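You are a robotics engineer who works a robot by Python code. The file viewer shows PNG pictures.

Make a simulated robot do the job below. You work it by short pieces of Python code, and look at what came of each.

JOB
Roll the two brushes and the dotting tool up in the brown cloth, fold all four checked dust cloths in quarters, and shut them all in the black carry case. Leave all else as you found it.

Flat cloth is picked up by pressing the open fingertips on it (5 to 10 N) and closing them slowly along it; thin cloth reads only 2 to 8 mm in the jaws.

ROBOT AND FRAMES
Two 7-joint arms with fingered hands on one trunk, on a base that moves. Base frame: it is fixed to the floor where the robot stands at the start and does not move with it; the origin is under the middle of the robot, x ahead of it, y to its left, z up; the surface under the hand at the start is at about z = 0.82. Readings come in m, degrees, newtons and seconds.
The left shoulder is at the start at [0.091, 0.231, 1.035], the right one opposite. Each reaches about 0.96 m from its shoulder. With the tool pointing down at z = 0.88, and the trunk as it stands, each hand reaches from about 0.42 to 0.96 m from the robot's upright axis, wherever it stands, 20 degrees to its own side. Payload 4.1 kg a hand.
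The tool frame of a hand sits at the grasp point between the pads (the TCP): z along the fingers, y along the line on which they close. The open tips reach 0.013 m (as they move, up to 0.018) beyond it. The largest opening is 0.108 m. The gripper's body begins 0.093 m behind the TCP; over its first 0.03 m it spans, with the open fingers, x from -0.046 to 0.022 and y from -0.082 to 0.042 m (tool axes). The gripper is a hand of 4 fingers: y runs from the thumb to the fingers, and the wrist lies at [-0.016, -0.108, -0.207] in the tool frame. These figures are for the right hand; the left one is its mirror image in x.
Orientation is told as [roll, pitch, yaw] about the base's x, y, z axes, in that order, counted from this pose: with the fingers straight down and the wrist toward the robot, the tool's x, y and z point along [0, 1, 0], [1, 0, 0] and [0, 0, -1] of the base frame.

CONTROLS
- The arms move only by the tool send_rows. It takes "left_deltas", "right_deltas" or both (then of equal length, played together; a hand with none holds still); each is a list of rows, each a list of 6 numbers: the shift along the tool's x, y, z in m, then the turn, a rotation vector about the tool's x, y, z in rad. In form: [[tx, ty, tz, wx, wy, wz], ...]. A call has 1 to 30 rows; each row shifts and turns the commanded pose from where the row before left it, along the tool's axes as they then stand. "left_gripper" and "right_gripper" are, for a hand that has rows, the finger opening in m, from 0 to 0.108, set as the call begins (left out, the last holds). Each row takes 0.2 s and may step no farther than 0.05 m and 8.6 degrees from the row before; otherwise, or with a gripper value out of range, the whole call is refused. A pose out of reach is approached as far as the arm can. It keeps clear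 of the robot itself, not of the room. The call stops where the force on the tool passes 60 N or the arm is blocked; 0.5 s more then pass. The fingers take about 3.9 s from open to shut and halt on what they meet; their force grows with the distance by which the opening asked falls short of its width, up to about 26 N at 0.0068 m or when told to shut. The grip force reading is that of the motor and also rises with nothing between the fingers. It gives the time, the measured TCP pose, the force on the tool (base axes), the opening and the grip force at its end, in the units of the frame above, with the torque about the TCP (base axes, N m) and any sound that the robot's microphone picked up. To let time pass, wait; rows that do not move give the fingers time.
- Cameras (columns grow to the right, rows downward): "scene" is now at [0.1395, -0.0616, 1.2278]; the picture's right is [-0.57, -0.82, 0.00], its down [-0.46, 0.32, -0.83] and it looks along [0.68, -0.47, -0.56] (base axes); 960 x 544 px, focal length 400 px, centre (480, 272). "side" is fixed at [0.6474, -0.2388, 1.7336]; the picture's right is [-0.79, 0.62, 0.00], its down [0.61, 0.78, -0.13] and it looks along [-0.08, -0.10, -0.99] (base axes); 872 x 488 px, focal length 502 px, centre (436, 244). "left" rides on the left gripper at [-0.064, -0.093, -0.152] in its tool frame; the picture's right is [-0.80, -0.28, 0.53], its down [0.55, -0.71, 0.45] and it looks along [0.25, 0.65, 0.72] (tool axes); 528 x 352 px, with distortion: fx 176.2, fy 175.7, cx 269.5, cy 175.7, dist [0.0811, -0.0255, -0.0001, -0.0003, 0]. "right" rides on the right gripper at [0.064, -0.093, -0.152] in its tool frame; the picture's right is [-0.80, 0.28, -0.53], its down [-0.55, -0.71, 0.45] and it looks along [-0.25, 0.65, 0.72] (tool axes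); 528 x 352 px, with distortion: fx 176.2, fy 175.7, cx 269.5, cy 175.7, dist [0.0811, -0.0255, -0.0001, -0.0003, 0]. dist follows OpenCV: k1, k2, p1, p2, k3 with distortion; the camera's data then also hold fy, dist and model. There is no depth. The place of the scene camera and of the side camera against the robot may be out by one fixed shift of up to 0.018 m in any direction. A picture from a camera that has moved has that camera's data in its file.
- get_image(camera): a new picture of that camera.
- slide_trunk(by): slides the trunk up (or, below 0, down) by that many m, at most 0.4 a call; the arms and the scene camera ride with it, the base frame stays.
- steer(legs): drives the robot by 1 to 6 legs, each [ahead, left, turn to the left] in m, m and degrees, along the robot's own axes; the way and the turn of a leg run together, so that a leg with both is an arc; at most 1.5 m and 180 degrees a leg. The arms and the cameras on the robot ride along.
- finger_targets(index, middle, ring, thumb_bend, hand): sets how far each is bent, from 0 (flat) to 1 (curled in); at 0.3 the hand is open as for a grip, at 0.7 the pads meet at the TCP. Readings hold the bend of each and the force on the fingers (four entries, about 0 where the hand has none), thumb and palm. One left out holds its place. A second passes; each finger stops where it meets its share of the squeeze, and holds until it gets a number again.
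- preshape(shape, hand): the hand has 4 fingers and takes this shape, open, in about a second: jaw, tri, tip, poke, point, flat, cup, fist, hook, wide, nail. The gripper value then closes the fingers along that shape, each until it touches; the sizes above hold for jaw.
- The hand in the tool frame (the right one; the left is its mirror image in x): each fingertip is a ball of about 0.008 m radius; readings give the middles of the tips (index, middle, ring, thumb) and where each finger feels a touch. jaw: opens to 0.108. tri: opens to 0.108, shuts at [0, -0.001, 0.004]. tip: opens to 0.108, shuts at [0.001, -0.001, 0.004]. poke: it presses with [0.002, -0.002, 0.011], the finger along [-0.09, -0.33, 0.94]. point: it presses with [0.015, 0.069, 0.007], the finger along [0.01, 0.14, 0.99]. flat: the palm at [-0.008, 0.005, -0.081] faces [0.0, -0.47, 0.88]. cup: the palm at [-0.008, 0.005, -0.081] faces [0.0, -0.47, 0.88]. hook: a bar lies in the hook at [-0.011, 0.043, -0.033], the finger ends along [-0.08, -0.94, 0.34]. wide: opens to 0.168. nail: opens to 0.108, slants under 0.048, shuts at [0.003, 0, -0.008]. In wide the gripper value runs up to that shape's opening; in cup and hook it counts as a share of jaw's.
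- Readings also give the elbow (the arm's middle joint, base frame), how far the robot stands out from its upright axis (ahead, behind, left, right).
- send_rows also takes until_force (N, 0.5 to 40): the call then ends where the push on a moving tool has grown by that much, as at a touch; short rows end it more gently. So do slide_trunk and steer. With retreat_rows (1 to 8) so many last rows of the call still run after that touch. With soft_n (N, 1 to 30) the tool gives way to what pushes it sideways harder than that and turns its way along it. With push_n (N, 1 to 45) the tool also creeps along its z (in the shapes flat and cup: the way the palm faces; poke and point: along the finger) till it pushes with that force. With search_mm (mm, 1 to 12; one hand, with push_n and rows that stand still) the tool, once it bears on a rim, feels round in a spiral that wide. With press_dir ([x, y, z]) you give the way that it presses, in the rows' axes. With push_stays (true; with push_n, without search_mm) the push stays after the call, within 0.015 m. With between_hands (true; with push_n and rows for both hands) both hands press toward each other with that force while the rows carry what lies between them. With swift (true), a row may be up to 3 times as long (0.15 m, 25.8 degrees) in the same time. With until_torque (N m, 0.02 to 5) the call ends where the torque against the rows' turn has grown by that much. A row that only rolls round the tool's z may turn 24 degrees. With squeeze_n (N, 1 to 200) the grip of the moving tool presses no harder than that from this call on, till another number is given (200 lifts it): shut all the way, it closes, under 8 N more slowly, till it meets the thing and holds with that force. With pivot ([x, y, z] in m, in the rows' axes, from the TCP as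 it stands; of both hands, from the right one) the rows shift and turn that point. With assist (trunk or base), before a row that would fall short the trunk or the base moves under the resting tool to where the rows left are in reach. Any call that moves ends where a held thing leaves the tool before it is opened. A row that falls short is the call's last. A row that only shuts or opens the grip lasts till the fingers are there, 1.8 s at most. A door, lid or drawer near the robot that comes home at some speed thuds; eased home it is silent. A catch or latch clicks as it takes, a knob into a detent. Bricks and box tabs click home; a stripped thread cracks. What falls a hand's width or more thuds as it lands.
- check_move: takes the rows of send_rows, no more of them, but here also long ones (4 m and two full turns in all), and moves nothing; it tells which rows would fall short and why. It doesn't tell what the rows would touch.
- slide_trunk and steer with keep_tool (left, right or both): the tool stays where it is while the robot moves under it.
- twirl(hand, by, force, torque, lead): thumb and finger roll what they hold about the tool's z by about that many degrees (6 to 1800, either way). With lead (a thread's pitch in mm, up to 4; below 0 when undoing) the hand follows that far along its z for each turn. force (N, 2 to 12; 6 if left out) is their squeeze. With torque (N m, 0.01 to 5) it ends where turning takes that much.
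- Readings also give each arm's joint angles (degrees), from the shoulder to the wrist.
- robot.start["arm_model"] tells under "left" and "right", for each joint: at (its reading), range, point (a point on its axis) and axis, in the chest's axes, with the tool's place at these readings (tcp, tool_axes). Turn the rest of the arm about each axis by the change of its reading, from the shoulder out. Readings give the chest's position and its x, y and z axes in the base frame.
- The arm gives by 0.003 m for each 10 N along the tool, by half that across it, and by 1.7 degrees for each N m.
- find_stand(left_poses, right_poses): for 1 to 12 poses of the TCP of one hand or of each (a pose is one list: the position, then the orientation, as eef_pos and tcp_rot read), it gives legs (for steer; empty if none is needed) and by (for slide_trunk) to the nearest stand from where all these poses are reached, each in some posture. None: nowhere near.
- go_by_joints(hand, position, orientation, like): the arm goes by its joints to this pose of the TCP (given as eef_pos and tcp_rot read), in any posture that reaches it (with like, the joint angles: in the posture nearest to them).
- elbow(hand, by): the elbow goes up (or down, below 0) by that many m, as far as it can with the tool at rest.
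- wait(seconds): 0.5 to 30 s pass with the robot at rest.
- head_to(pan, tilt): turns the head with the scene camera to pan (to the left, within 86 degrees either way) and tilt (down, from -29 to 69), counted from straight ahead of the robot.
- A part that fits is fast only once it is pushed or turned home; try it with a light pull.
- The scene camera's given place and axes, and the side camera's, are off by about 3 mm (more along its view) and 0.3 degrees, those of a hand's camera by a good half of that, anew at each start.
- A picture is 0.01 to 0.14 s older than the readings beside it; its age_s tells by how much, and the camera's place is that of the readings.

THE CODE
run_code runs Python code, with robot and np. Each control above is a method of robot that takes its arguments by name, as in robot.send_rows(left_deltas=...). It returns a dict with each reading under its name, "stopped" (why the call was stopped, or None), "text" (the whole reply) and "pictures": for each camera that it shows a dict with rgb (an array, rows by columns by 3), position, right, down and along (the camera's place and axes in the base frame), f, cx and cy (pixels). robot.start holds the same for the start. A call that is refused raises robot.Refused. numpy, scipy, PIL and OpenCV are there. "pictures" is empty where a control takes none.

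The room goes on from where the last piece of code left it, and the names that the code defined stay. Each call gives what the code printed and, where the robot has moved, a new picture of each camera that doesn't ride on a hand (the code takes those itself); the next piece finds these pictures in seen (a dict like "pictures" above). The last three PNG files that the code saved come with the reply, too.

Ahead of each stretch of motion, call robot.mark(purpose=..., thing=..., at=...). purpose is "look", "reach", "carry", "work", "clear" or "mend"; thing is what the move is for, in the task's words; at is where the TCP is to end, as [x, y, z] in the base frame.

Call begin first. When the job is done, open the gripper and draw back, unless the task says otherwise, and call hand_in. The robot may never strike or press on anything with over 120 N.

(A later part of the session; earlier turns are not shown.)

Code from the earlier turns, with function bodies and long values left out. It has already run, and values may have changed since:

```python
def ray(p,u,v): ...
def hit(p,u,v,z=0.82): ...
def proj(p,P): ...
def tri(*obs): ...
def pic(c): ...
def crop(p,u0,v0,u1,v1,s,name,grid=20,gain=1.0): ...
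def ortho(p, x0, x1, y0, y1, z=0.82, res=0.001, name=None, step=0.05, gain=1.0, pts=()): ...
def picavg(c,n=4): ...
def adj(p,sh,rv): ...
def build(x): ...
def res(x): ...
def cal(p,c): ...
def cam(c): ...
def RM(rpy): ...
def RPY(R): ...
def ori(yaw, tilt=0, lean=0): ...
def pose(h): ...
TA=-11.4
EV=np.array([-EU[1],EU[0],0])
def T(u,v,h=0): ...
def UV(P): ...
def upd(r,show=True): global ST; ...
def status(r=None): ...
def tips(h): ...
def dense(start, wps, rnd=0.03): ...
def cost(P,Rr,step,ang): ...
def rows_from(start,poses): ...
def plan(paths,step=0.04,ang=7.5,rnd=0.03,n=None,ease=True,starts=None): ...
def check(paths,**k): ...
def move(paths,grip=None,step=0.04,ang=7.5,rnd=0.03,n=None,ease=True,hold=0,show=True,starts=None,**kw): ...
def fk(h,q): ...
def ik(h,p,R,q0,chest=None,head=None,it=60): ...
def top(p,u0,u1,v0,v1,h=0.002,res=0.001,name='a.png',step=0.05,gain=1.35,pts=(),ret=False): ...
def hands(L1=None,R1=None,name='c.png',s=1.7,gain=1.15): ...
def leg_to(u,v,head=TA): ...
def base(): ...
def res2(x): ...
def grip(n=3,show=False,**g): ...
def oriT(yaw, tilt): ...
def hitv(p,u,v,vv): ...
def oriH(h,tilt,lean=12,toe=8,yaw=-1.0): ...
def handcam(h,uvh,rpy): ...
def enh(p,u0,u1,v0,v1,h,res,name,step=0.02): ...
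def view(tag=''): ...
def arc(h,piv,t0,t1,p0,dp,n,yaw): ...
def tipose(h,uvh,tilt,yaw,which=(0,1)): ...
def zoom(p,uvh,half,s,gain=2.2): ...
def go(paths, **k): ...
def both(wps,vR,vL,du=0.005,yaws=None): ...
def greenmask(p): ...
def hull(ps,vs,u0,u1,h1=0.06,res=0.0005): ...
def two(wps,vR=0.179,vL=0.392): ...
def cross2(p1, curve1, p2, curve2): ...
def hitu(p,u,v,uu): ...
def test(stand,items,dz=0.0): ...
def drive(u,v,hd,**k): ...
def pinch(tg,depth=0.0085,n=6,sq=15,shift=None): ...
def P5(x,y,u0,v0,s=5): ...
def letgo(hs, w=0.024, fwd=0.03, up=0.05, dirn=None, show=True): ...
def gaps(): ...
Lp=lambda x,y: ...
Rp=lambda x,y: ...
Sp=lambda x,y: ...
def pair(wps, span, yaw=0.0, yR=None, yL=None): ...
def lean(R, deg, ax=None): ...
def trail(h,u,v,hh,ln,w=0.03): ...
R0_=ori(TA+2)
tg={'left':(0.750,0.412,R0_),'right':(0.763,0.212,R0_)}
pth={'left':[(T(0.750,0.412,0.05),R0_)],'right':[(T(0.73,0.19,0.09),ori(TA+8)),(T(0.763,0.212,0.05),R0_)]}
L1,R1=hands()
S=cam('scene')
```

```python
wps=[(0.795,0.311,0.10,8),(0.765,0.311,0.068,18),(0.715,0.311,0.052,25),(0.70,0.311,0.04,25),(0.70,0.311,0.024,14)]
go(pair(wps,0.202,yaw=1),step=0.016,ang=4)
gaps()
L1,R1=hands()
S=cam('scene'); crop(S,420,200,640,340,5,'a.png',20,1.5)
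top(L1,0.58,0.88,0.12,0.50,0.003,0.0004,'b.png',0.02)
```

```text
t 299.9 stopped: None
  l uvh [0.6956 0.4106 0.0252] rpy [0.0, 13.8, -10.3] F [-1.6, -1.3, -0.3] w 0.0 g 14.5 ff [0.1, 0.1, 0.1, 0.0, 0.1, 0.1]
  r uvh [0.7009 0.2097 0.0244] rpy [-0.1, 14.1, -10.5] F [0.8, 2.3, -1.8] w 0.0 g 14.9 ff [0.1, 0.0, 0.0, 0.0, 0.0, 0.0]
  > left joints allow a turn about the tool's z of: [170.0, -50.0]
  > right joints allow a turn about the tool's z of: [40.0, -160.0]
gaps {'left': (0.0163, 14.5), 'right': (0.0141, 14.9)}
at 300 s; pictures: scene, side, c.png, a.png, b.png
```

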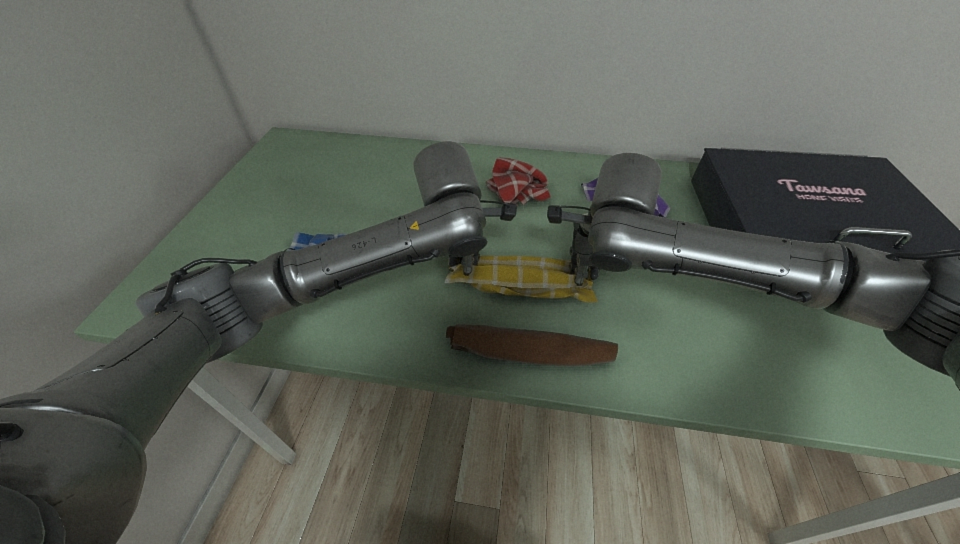

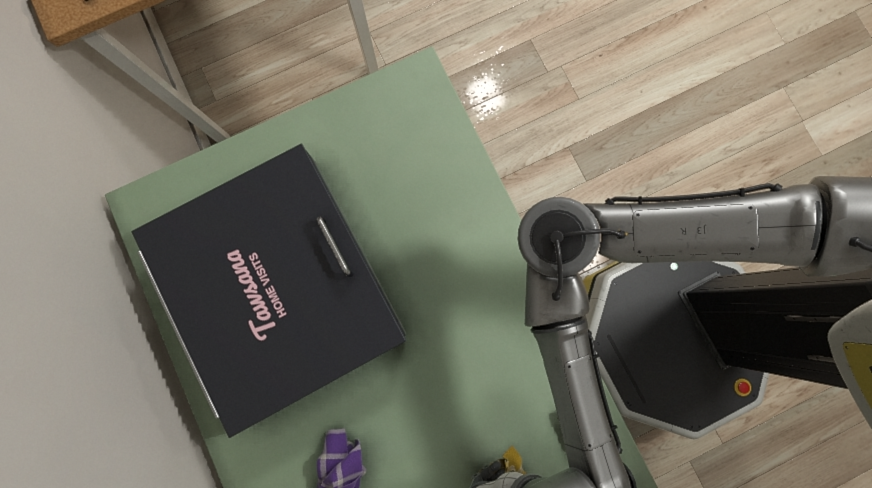

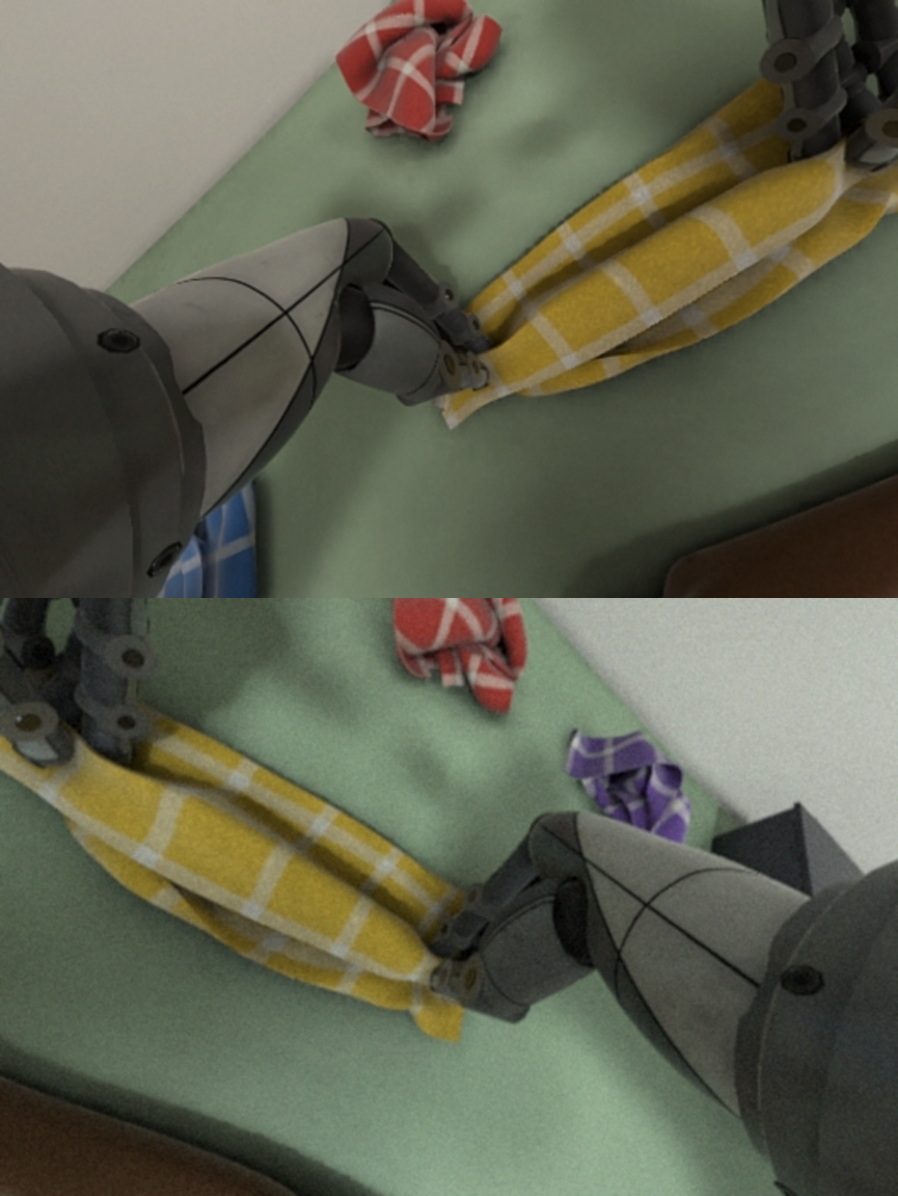

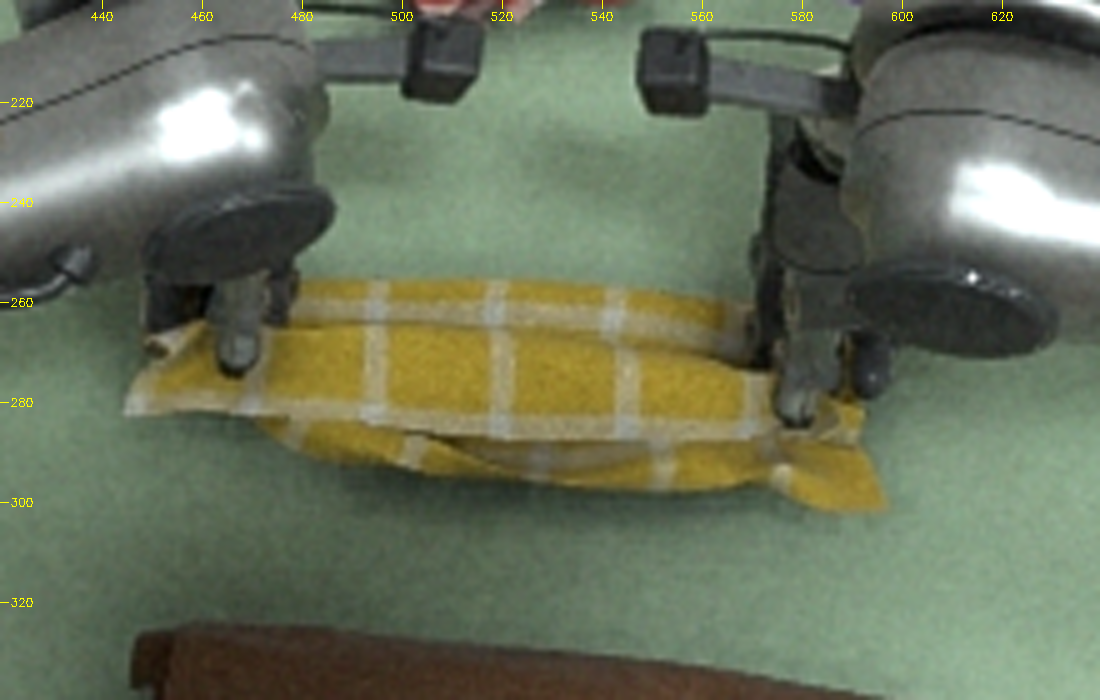

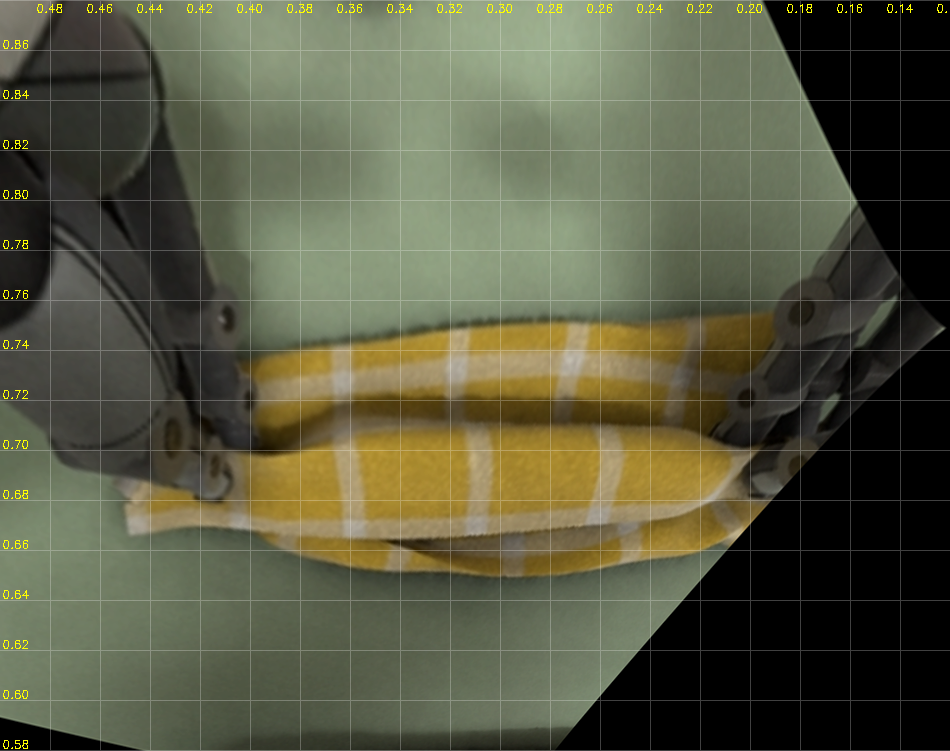

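```python
go(pair([(0.70,0.311,0.017,3),(0.70,0.311,0.0095,0)],0.202,yaw=1),step=0.006,ang=4,ease=False,show=False)
go(pair([(0.679,0.311,0.0095,0)],0.202,yaw=1),n=8,ease=False,grip={'left':0.044,'right':0.044})
L0,R0=hands(name='b.png')
robot.mark(purpose='clear',thing='yellow checked dust cloth',at=T(0.68,0.311,0.08).tolist())
go(pair([(0.679,0.311,0.085,0)],0.21,yaw=1),step=0.02,show=False)
L1,R1=hands()
S=cam('scene')
top(L1,0.58,0.88,0.12,0.50,0.003,0.0004,'a.png',0.02)
```

```text
t 303.7 stopped: None
  l uvh [0.6752 0.4098 0.0131] rpy [0.1, -0.7, -10.2] F [0.3, -0.7, 4.2] w 0.0285 g 1.9 ff [0.0, 0.1, 0.1, 0.1, 0.0, 0.0]
  r uvh [0.6812 0.2094 0.013 ] rpy [-0.1, -0.6, -10.5] F [1.2, 0.5, 4.4] w 0.031 g 1.7 ff [0.0, 0.0, 0.0, 0.1, 0.1, 0.0]
  > left joints allow a turn about the tool's z of: [250.0, -60.0]
  > right joints allow a turn about the tool's z of: [50.0, -70.0]
at 305 s; pictures: scene, side, b.png, c.png, a.png
```

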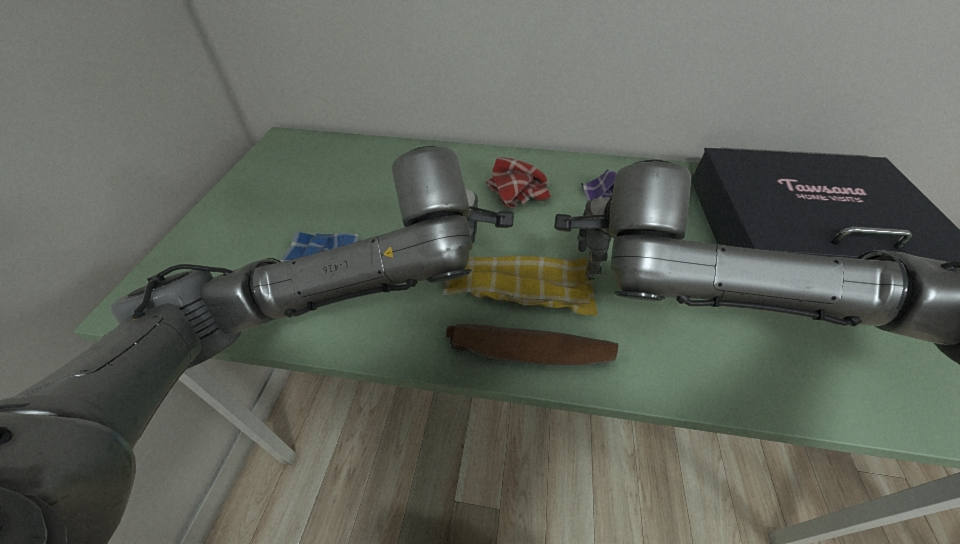

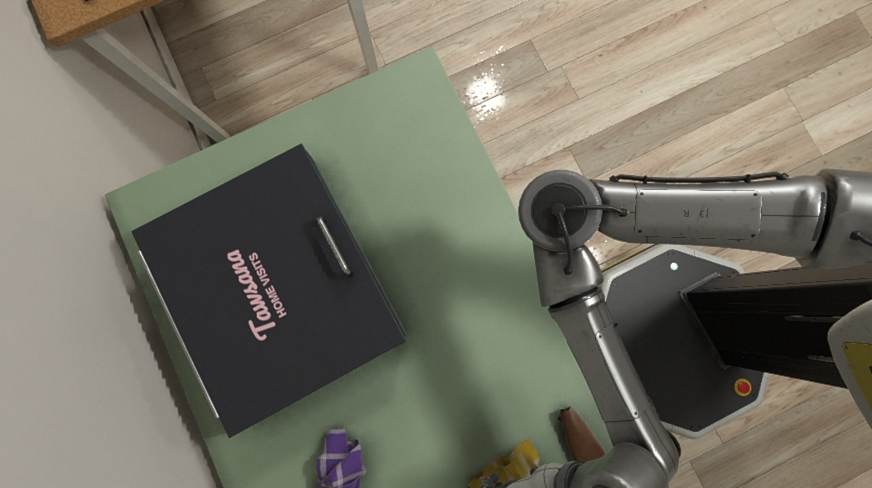

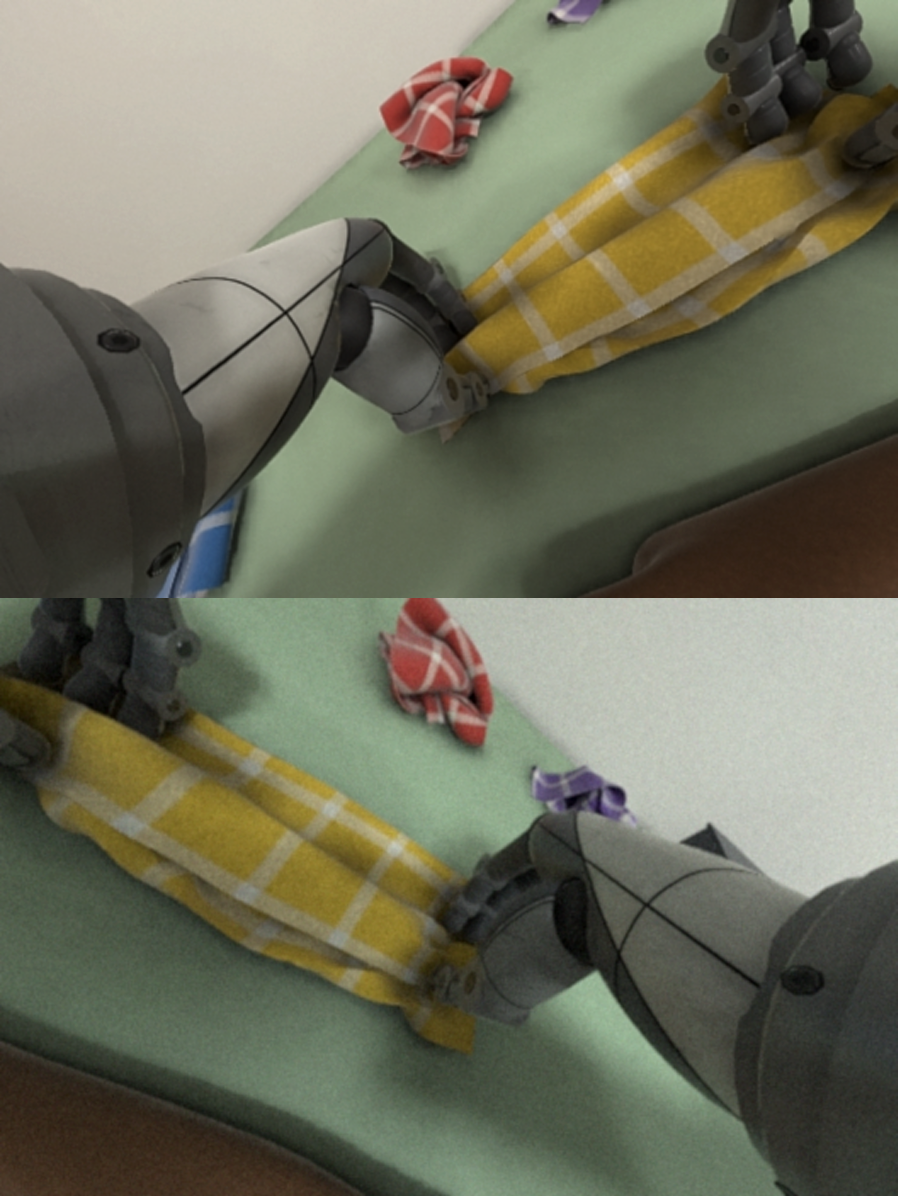

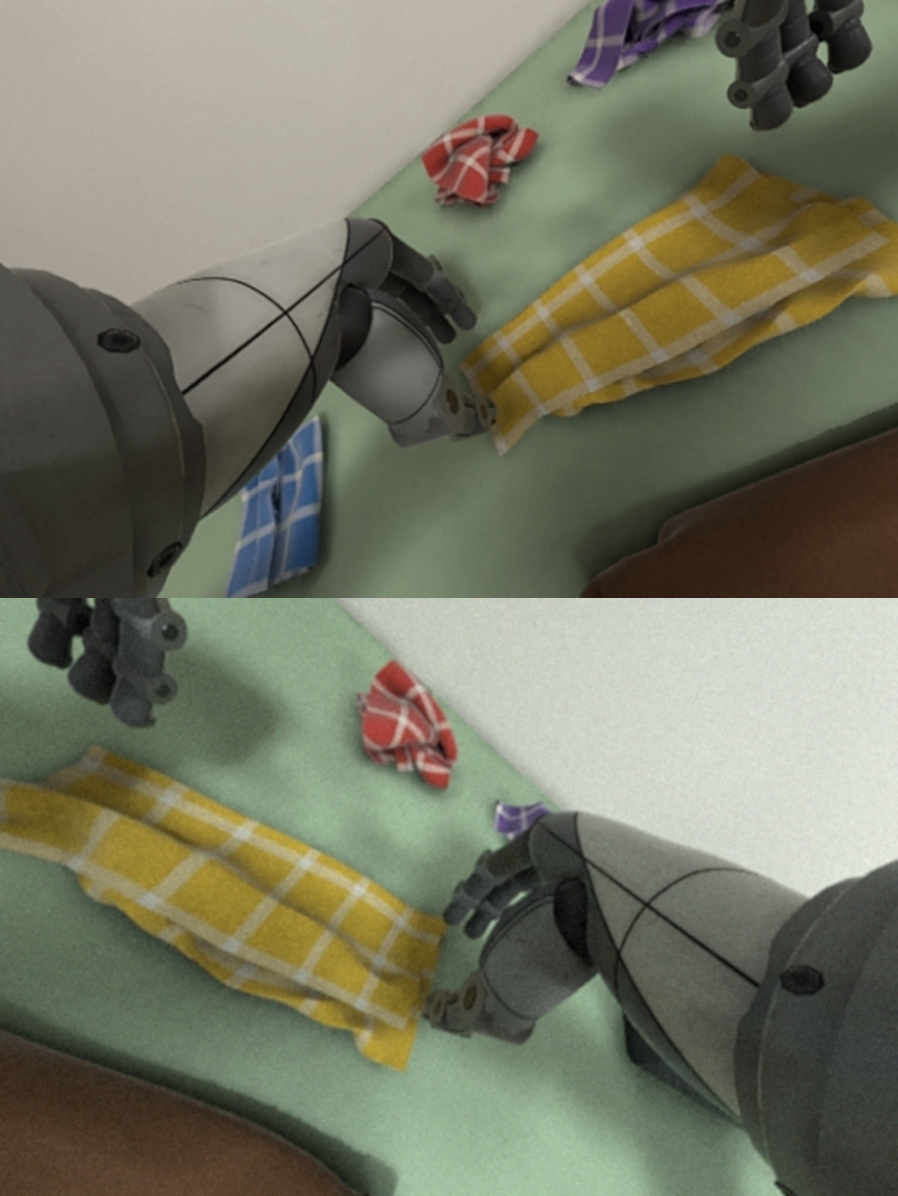

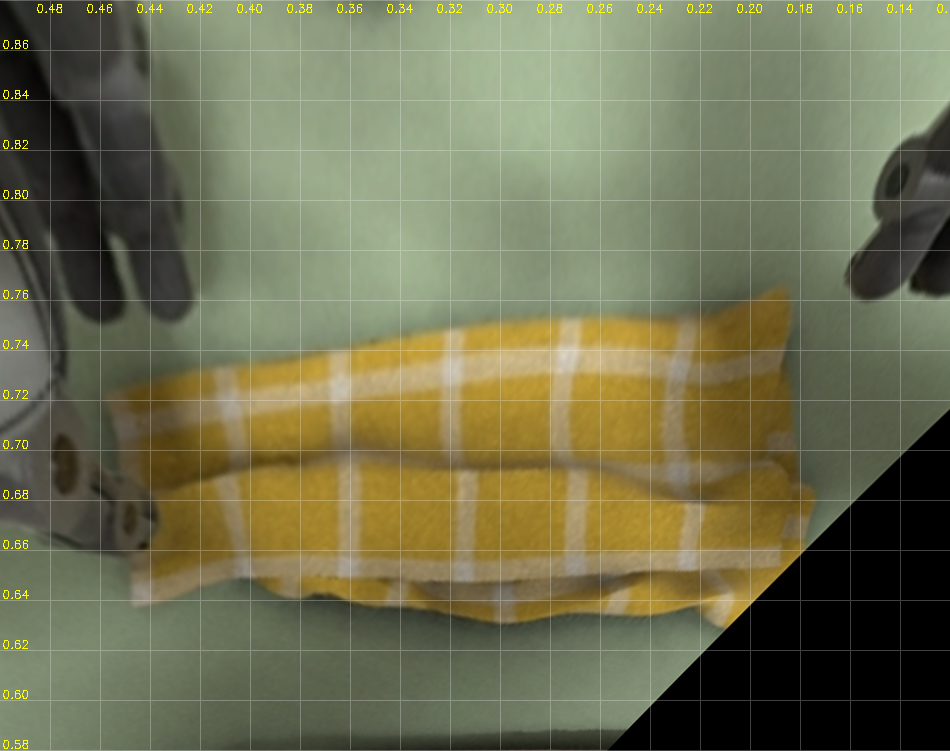

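```python
top(R1,0.58,0.80,0.12,0.36,0.003,0.00025,'a.png',0.02,gain=1.5)
top(S,0.58,0.80,0.12,0.50,0.003,0.0004,'b.png',0.02,gain=1.6)
top(cam('side'),0.56,0.80,0.10,0.36,0.003,0.0004,'c.png',0.02,gain=1.4)
```

```text
at 305 s; pictures: a.png, b.png, c.png
```

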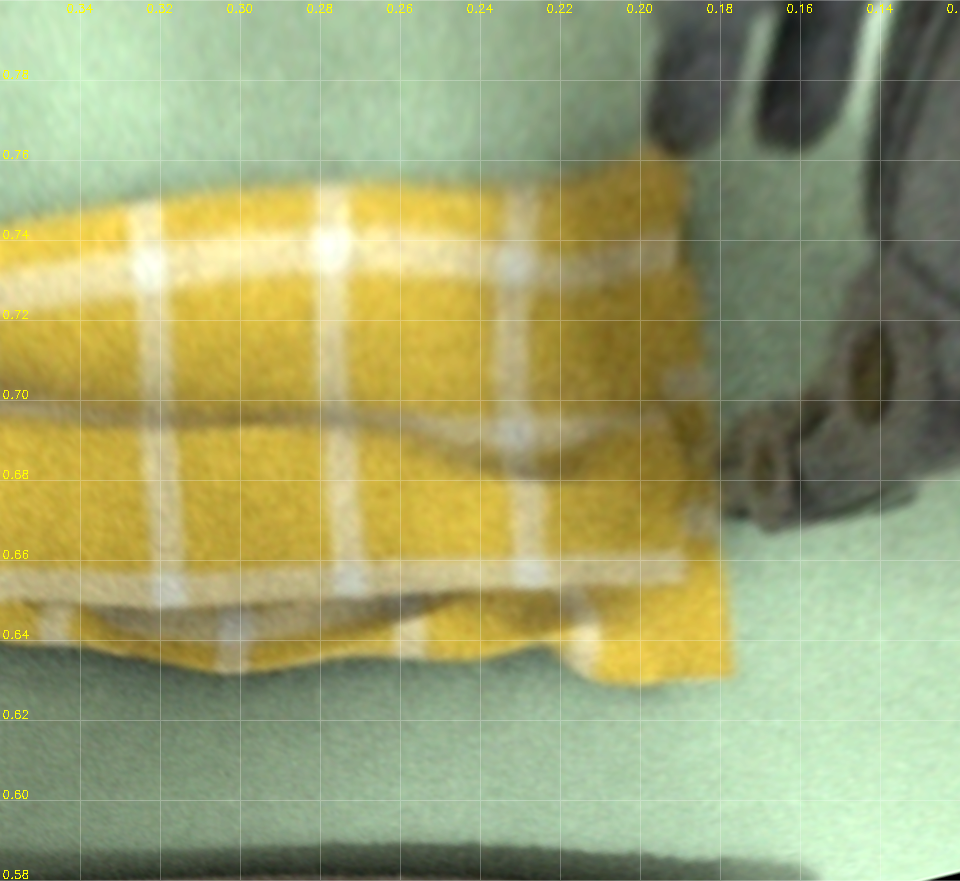

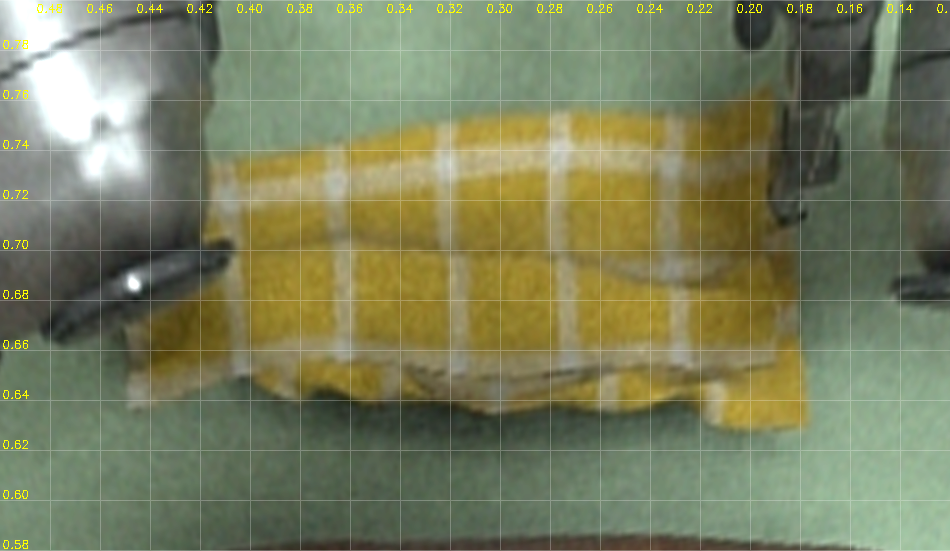

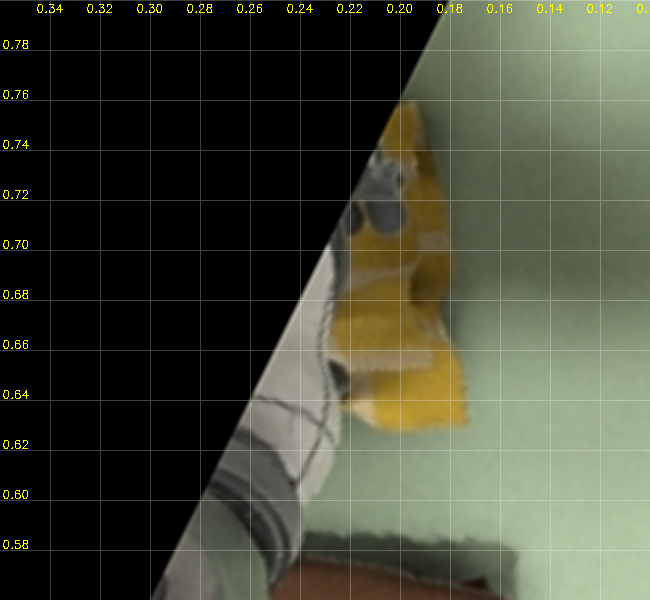

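```python
RC=ori(TA+90)
pth={'right':[(T(0.655,0.205,0.075),ori(TA+55)),(T(0.633,0.208,0.045),RC)],'left':[(T(0.68,0.50,0.12),ori(TA-5,0,-12)),(T(0.69,0.56,0.14),ori(TA-8,0,-25))]}
c=check({'right':pth['right']+[(T(0.633,0.208,0.008),RC)],'left':pth['left']+pth['left'][-1:]})
print(ori(TA,0,-25)[:,2]@EV)
if 'every row' in c['text']:
    robot.mark(purpose='mend',thing='yellow checked dust cloth',at=T(0.633,0.208,0.008).tolist())
    go(pth,grip={'right':0.036},step=0.03)
    print(tips('right').round(4))
    L1,R1=hands()
```

```text
14 rows: every row is in reach
left fingertips at the last pose, as now bent (base frame): [[0.812, 0.395, 0.96], [0.818, 0.41, 0.952], [0.824, 0.427, 0.948], [0.76, 0.424, 0.956]]
right fingertips at the last pose, as now bent (base frame): [[0.659, 0.11, 0.824], [0.678, 0.107, 0.824], [0.694, 0.104, 0.828], [0.658, 0.05, 0.825]]
-0.4226182617406995
t 308.4 stopped: None
  l uvh [0.6872 0.5579 0.1419] rpy [-24.8, -0.3, -19.3] F [-1.2, 0.0, -1.9] w 0.0422 g 0.2 ff [0.0, 0.1, 0.0, 0.0, 0.0, 0.1]
  r uvh [0.6321 0.2083 0.0458] rpy [0.0, -0.1, 78.6] F [2.4, -1.0, -1.3] w 0.0357 g 0.2 ff [0.0, 0.0, 0.0, 0.0, 0.0, 0.1]
  > left joints allow a turn about the tool's z of: [210.0, -130.0]
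  > right joints allow a turn about the tool's z of: [160.0, -170.0]
[[0.6229 0.2343 0.042 ]
 [0.643  0.2341 0.0418]
 [0.6596 0.2349 0.046 ]
 [0.6345 0.1825 0.0434]]
at 308 s; pictures: scene, side, c.png
```

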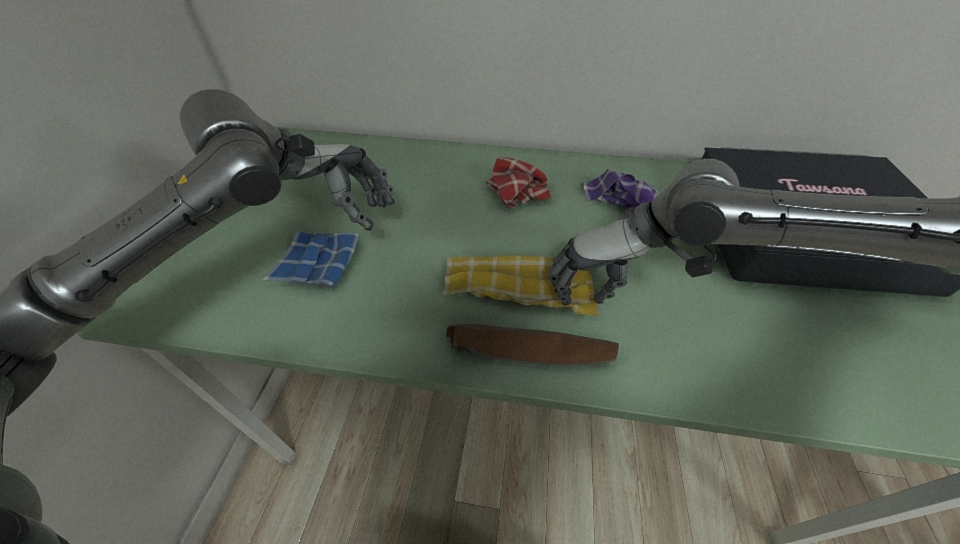

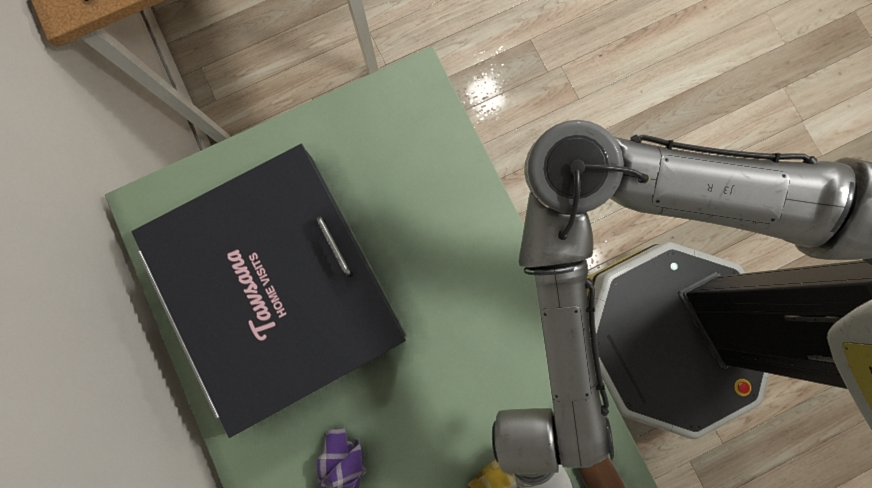

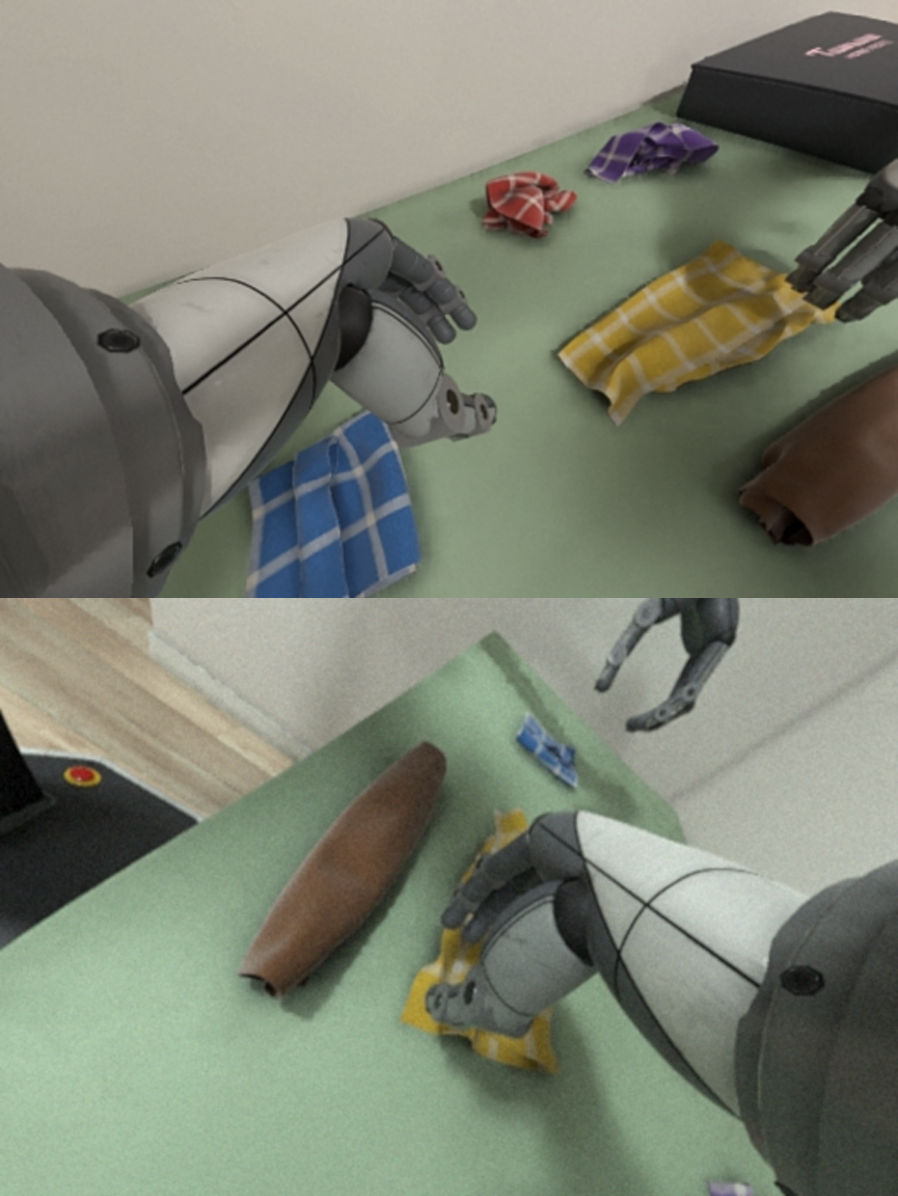

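```python
crop(R1,225,170,345,290,7,'a.png',10,1.3)
S=cam('scene'); crop(S,530,260,640,330,9,'b.png',10,1.7)
top(R1,0.58,0.72,0.14,0.30,0.003,0.0002,'c.png',0.01,gain=1.3)
```

```text
at 308 s; pictures: a.png, b.png, c.png
```

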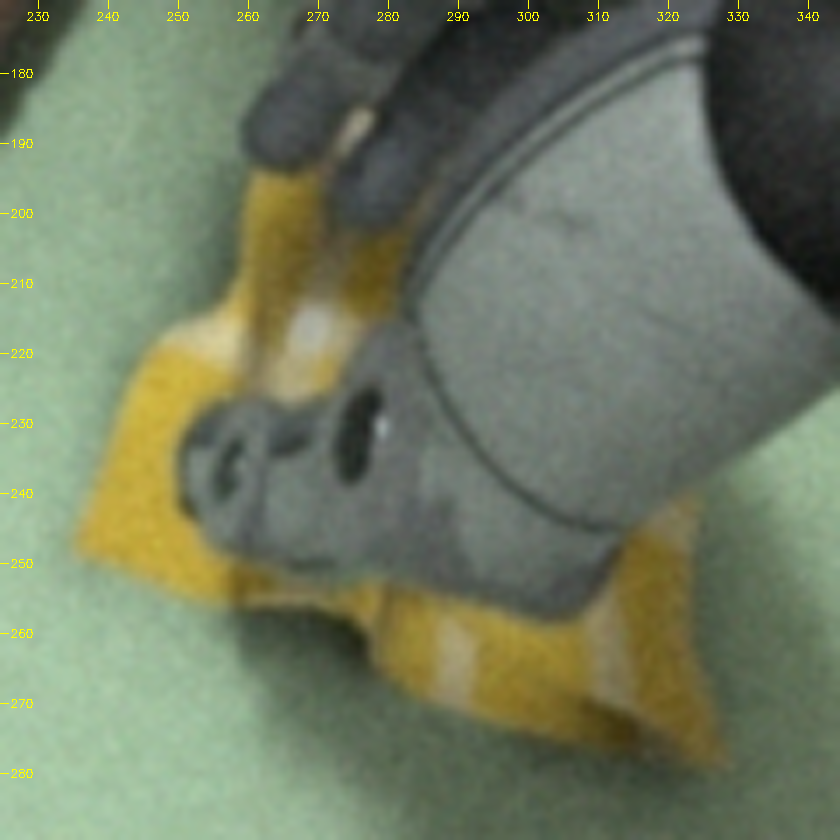

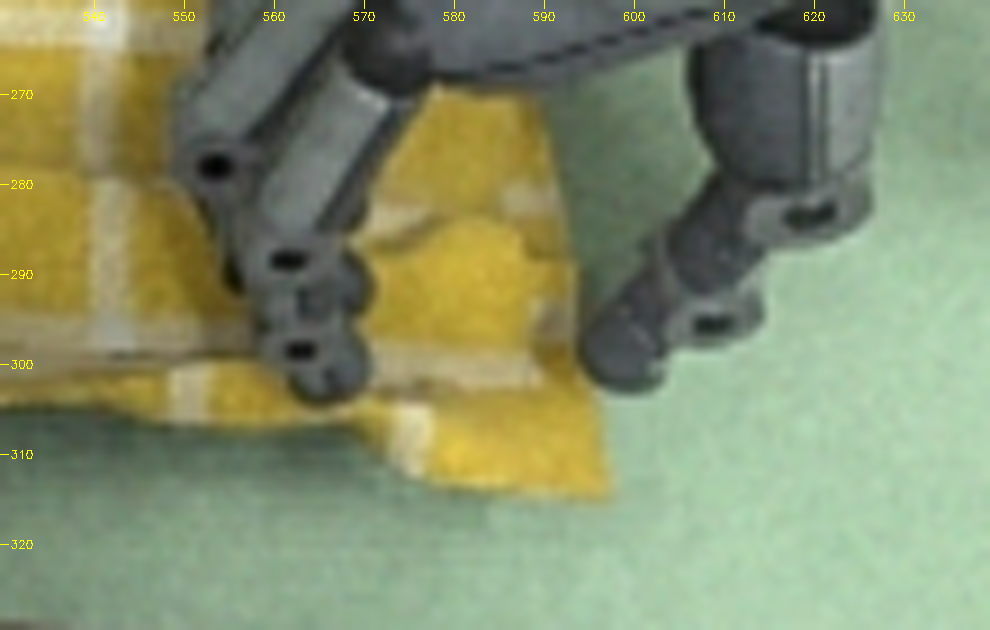

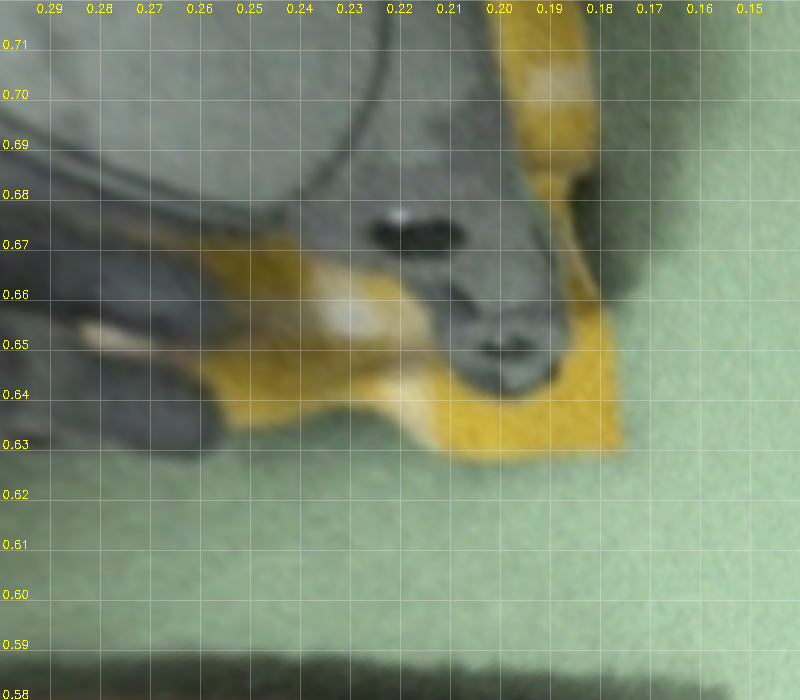

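```python
go({'right':[(T(0.633,0.200,0.028),RC)]},n=3,ease=False,grip={'right':0.024},show=False)
print(tips('right').round(4))
r=pinch({'right':(0.633,0.2005,RC)},n=6,depth=0.008)
go({'right':[(T(0.625,0.195,0.05),RC)]},step=0.014)
gaps()
L1,R1=hands()
S=cam('scene'); crop(S,500,240,660,340,6,'b.png',10,1.7)
```

```text
[[0.6242 0.2182 0.0243]
 [0.643  0.2202 0.0244]
 [0.6604 0.2199 0.0284]
 [0.6348 0.1804 0.025 ]]
t 310.9 stopped: None
  l uvh [0.6862 0.5583 0.1414] rpy [-24.8, -0.3, -19.3] F [-0.1, -0.5, -1.9] w 0.0422 g 0.1 ff [0.1, 0.0, 0.0, 0.0, 0.0, 0.0]
  r uvh [0.6325 0.2004 0.0127] rpy [-0.1, 0.0, 78.5] F [0.0, -1.7, 10.9] w 0.0257 g 0.0 ff [0.1, 0.1, 0.1, 0.1, 0.2, 0.0]
  > right joints allow a turn about the tool's z of: [160.0, -170.0]
t 314.4 stopped: None
  l uvh [0.6868 0.5584 0.1413] rpy [-24.8, -0.3, -19.3] F [-0.5, 0.3, -1.8] w 0.0422 g 0.0 ff [0.0, 0.0, 0.1, 0.0, 0.0, 0.1]
  r uvh [0.6333 0.2003 0.0118] rpy [-0.1, 0.0, 78.5] F [2.9, -2.0, 7.0] w 0.0 g 15.4 ff [0.0, 0.0, 0.0, 0.0, 0.1, 0.1]
  > right joints allow a turn about the tool's z of: [160.0, -170.0]
  gap right 0.0072
t 315.9 stopped: None
  l uvh [0.6871 0.5582 0.1411] rpy [-24.8, -0.2, -19.3] F [-1.0, 1.0, -1.8] w 0.0422 g 0.0 ff [0.0, 0.0, 0.0, 0.1, 0.0, 0.0]
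  r uvh [0.6245 0.1944 0.0501] rpy [0.0, -0.1, 78.5] F [2.0, -0.4, -1.4] w 0.0 g 14.9 ff [0.0, 0.0, 0.0, 0.0, 0.0, 0.0]
  > right joints allow a turn about the tool's z of: [160.0, -170.0]
gaps {'left': (0.0596, 0.0), 'right': (0.006, 14.9)}
at 316 s; pictures: scene, side, c.png, b.png
```

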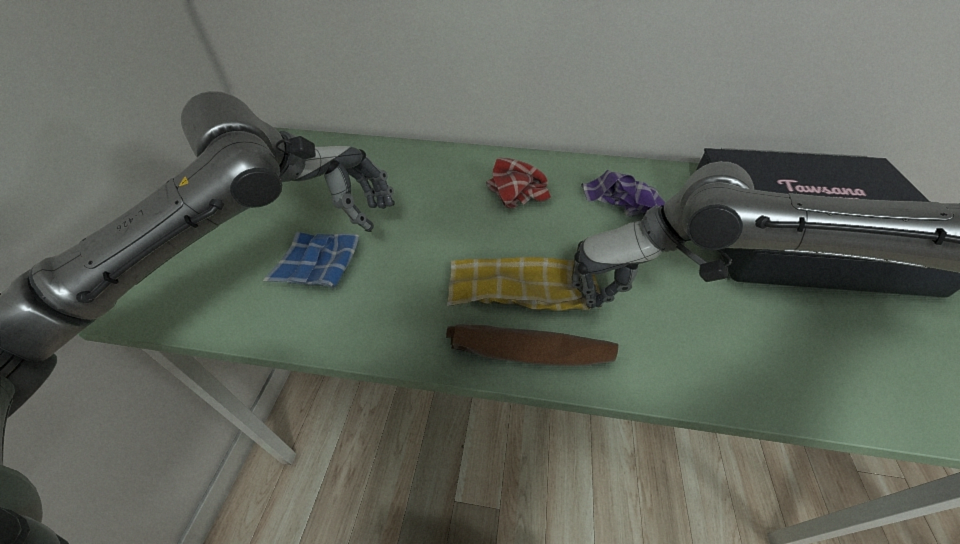

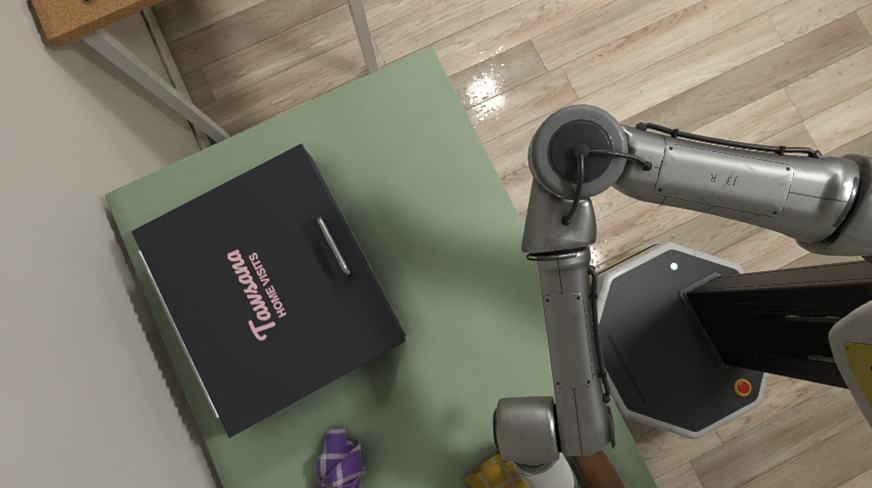

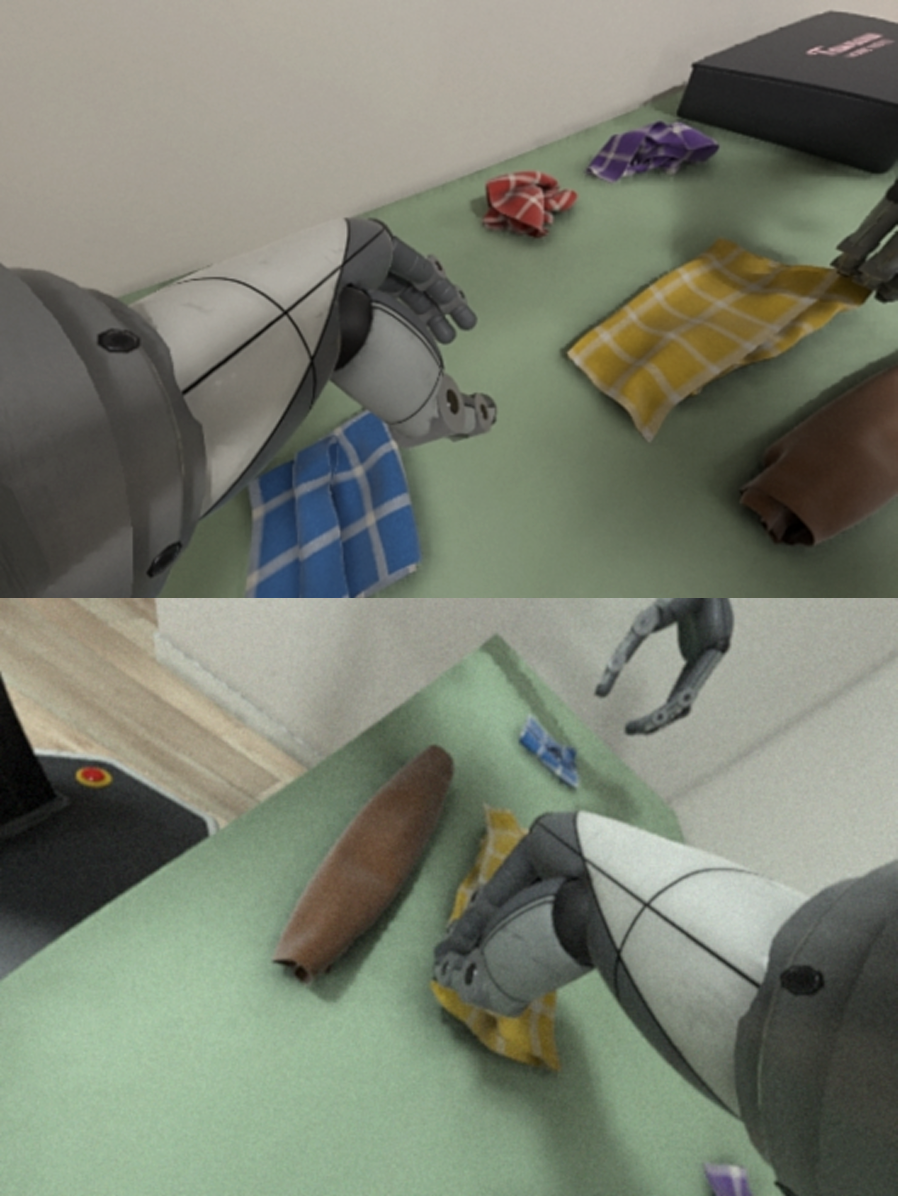

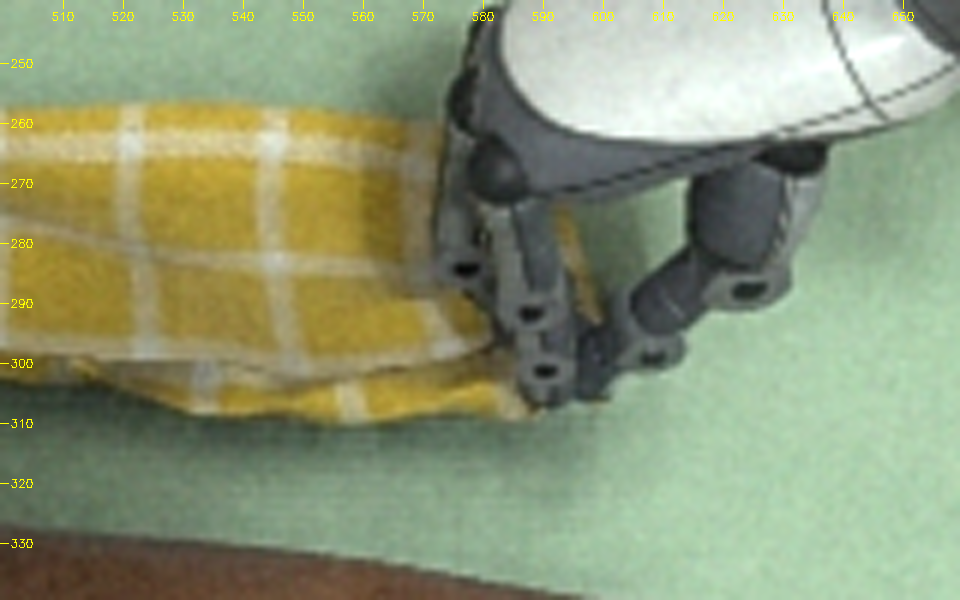

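```python
pth={'right':[(T(0.66,0.22,0.14),ori(TA+88,-8)),(T(0.71,0.27,0.28),ori(TA+82,-20)),(T(0.73,0.30,0.39),ori(TA+78,-30))]}
c=check(pth)
if 'every row' in c['text']:
    robot.mark(purpose='work',thing='yellow checked dust cloth',at=T(0.73,0.30,0.39).tolist())
    go(pth,step=0.03)
    gaps()
    L1,R1=hands()
    S=cam('scene'); crop(S,400,20,700,320,3,'b.png',20,1.5)
```

```text
11 rows: every row is in reach
right fingertips at the last pose, as now bent (base frame): [[0.771, 0.155, 1.207], [0.782, 0.144, 1.206], [0.799, 0.14, 1.21], [0.771, 0.145, 1.204]]
t 316.9 stopped: stopped in row 3 (right hand): the held thing left the tool; the commanded pose is now the measured one
  l uvh [0.6867 0.5586 0.1409] rpy [-24.8, -0.2, -19.3] F [-0.5, 0.5, -0.8] w 0.0422 g 0.2 ff [0.0, 0.1, 0.0, 0.0, 0.1, 0.1]
  r uvh [0.6435 0.2088 0.0988] rpy [-0.1, -4.3, 77.8] F [2.6, -2.4, -3.0] w 0.0 g 14.9 ff [0.1, 0.0, 0.0, 0.0, 0.0, 0.1]
  > right joints allow a turn about the tool's z of: [160.0, -170.0]
  > stopped in row 3 (right hand): the held thing left the tool; the commanded pose is now the measured one
gaps {'left': (0.0596, 0.2), 'right': (0.0054, 14.9)}
at 317 s; pictures: scene, side, c.png, b.png
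```

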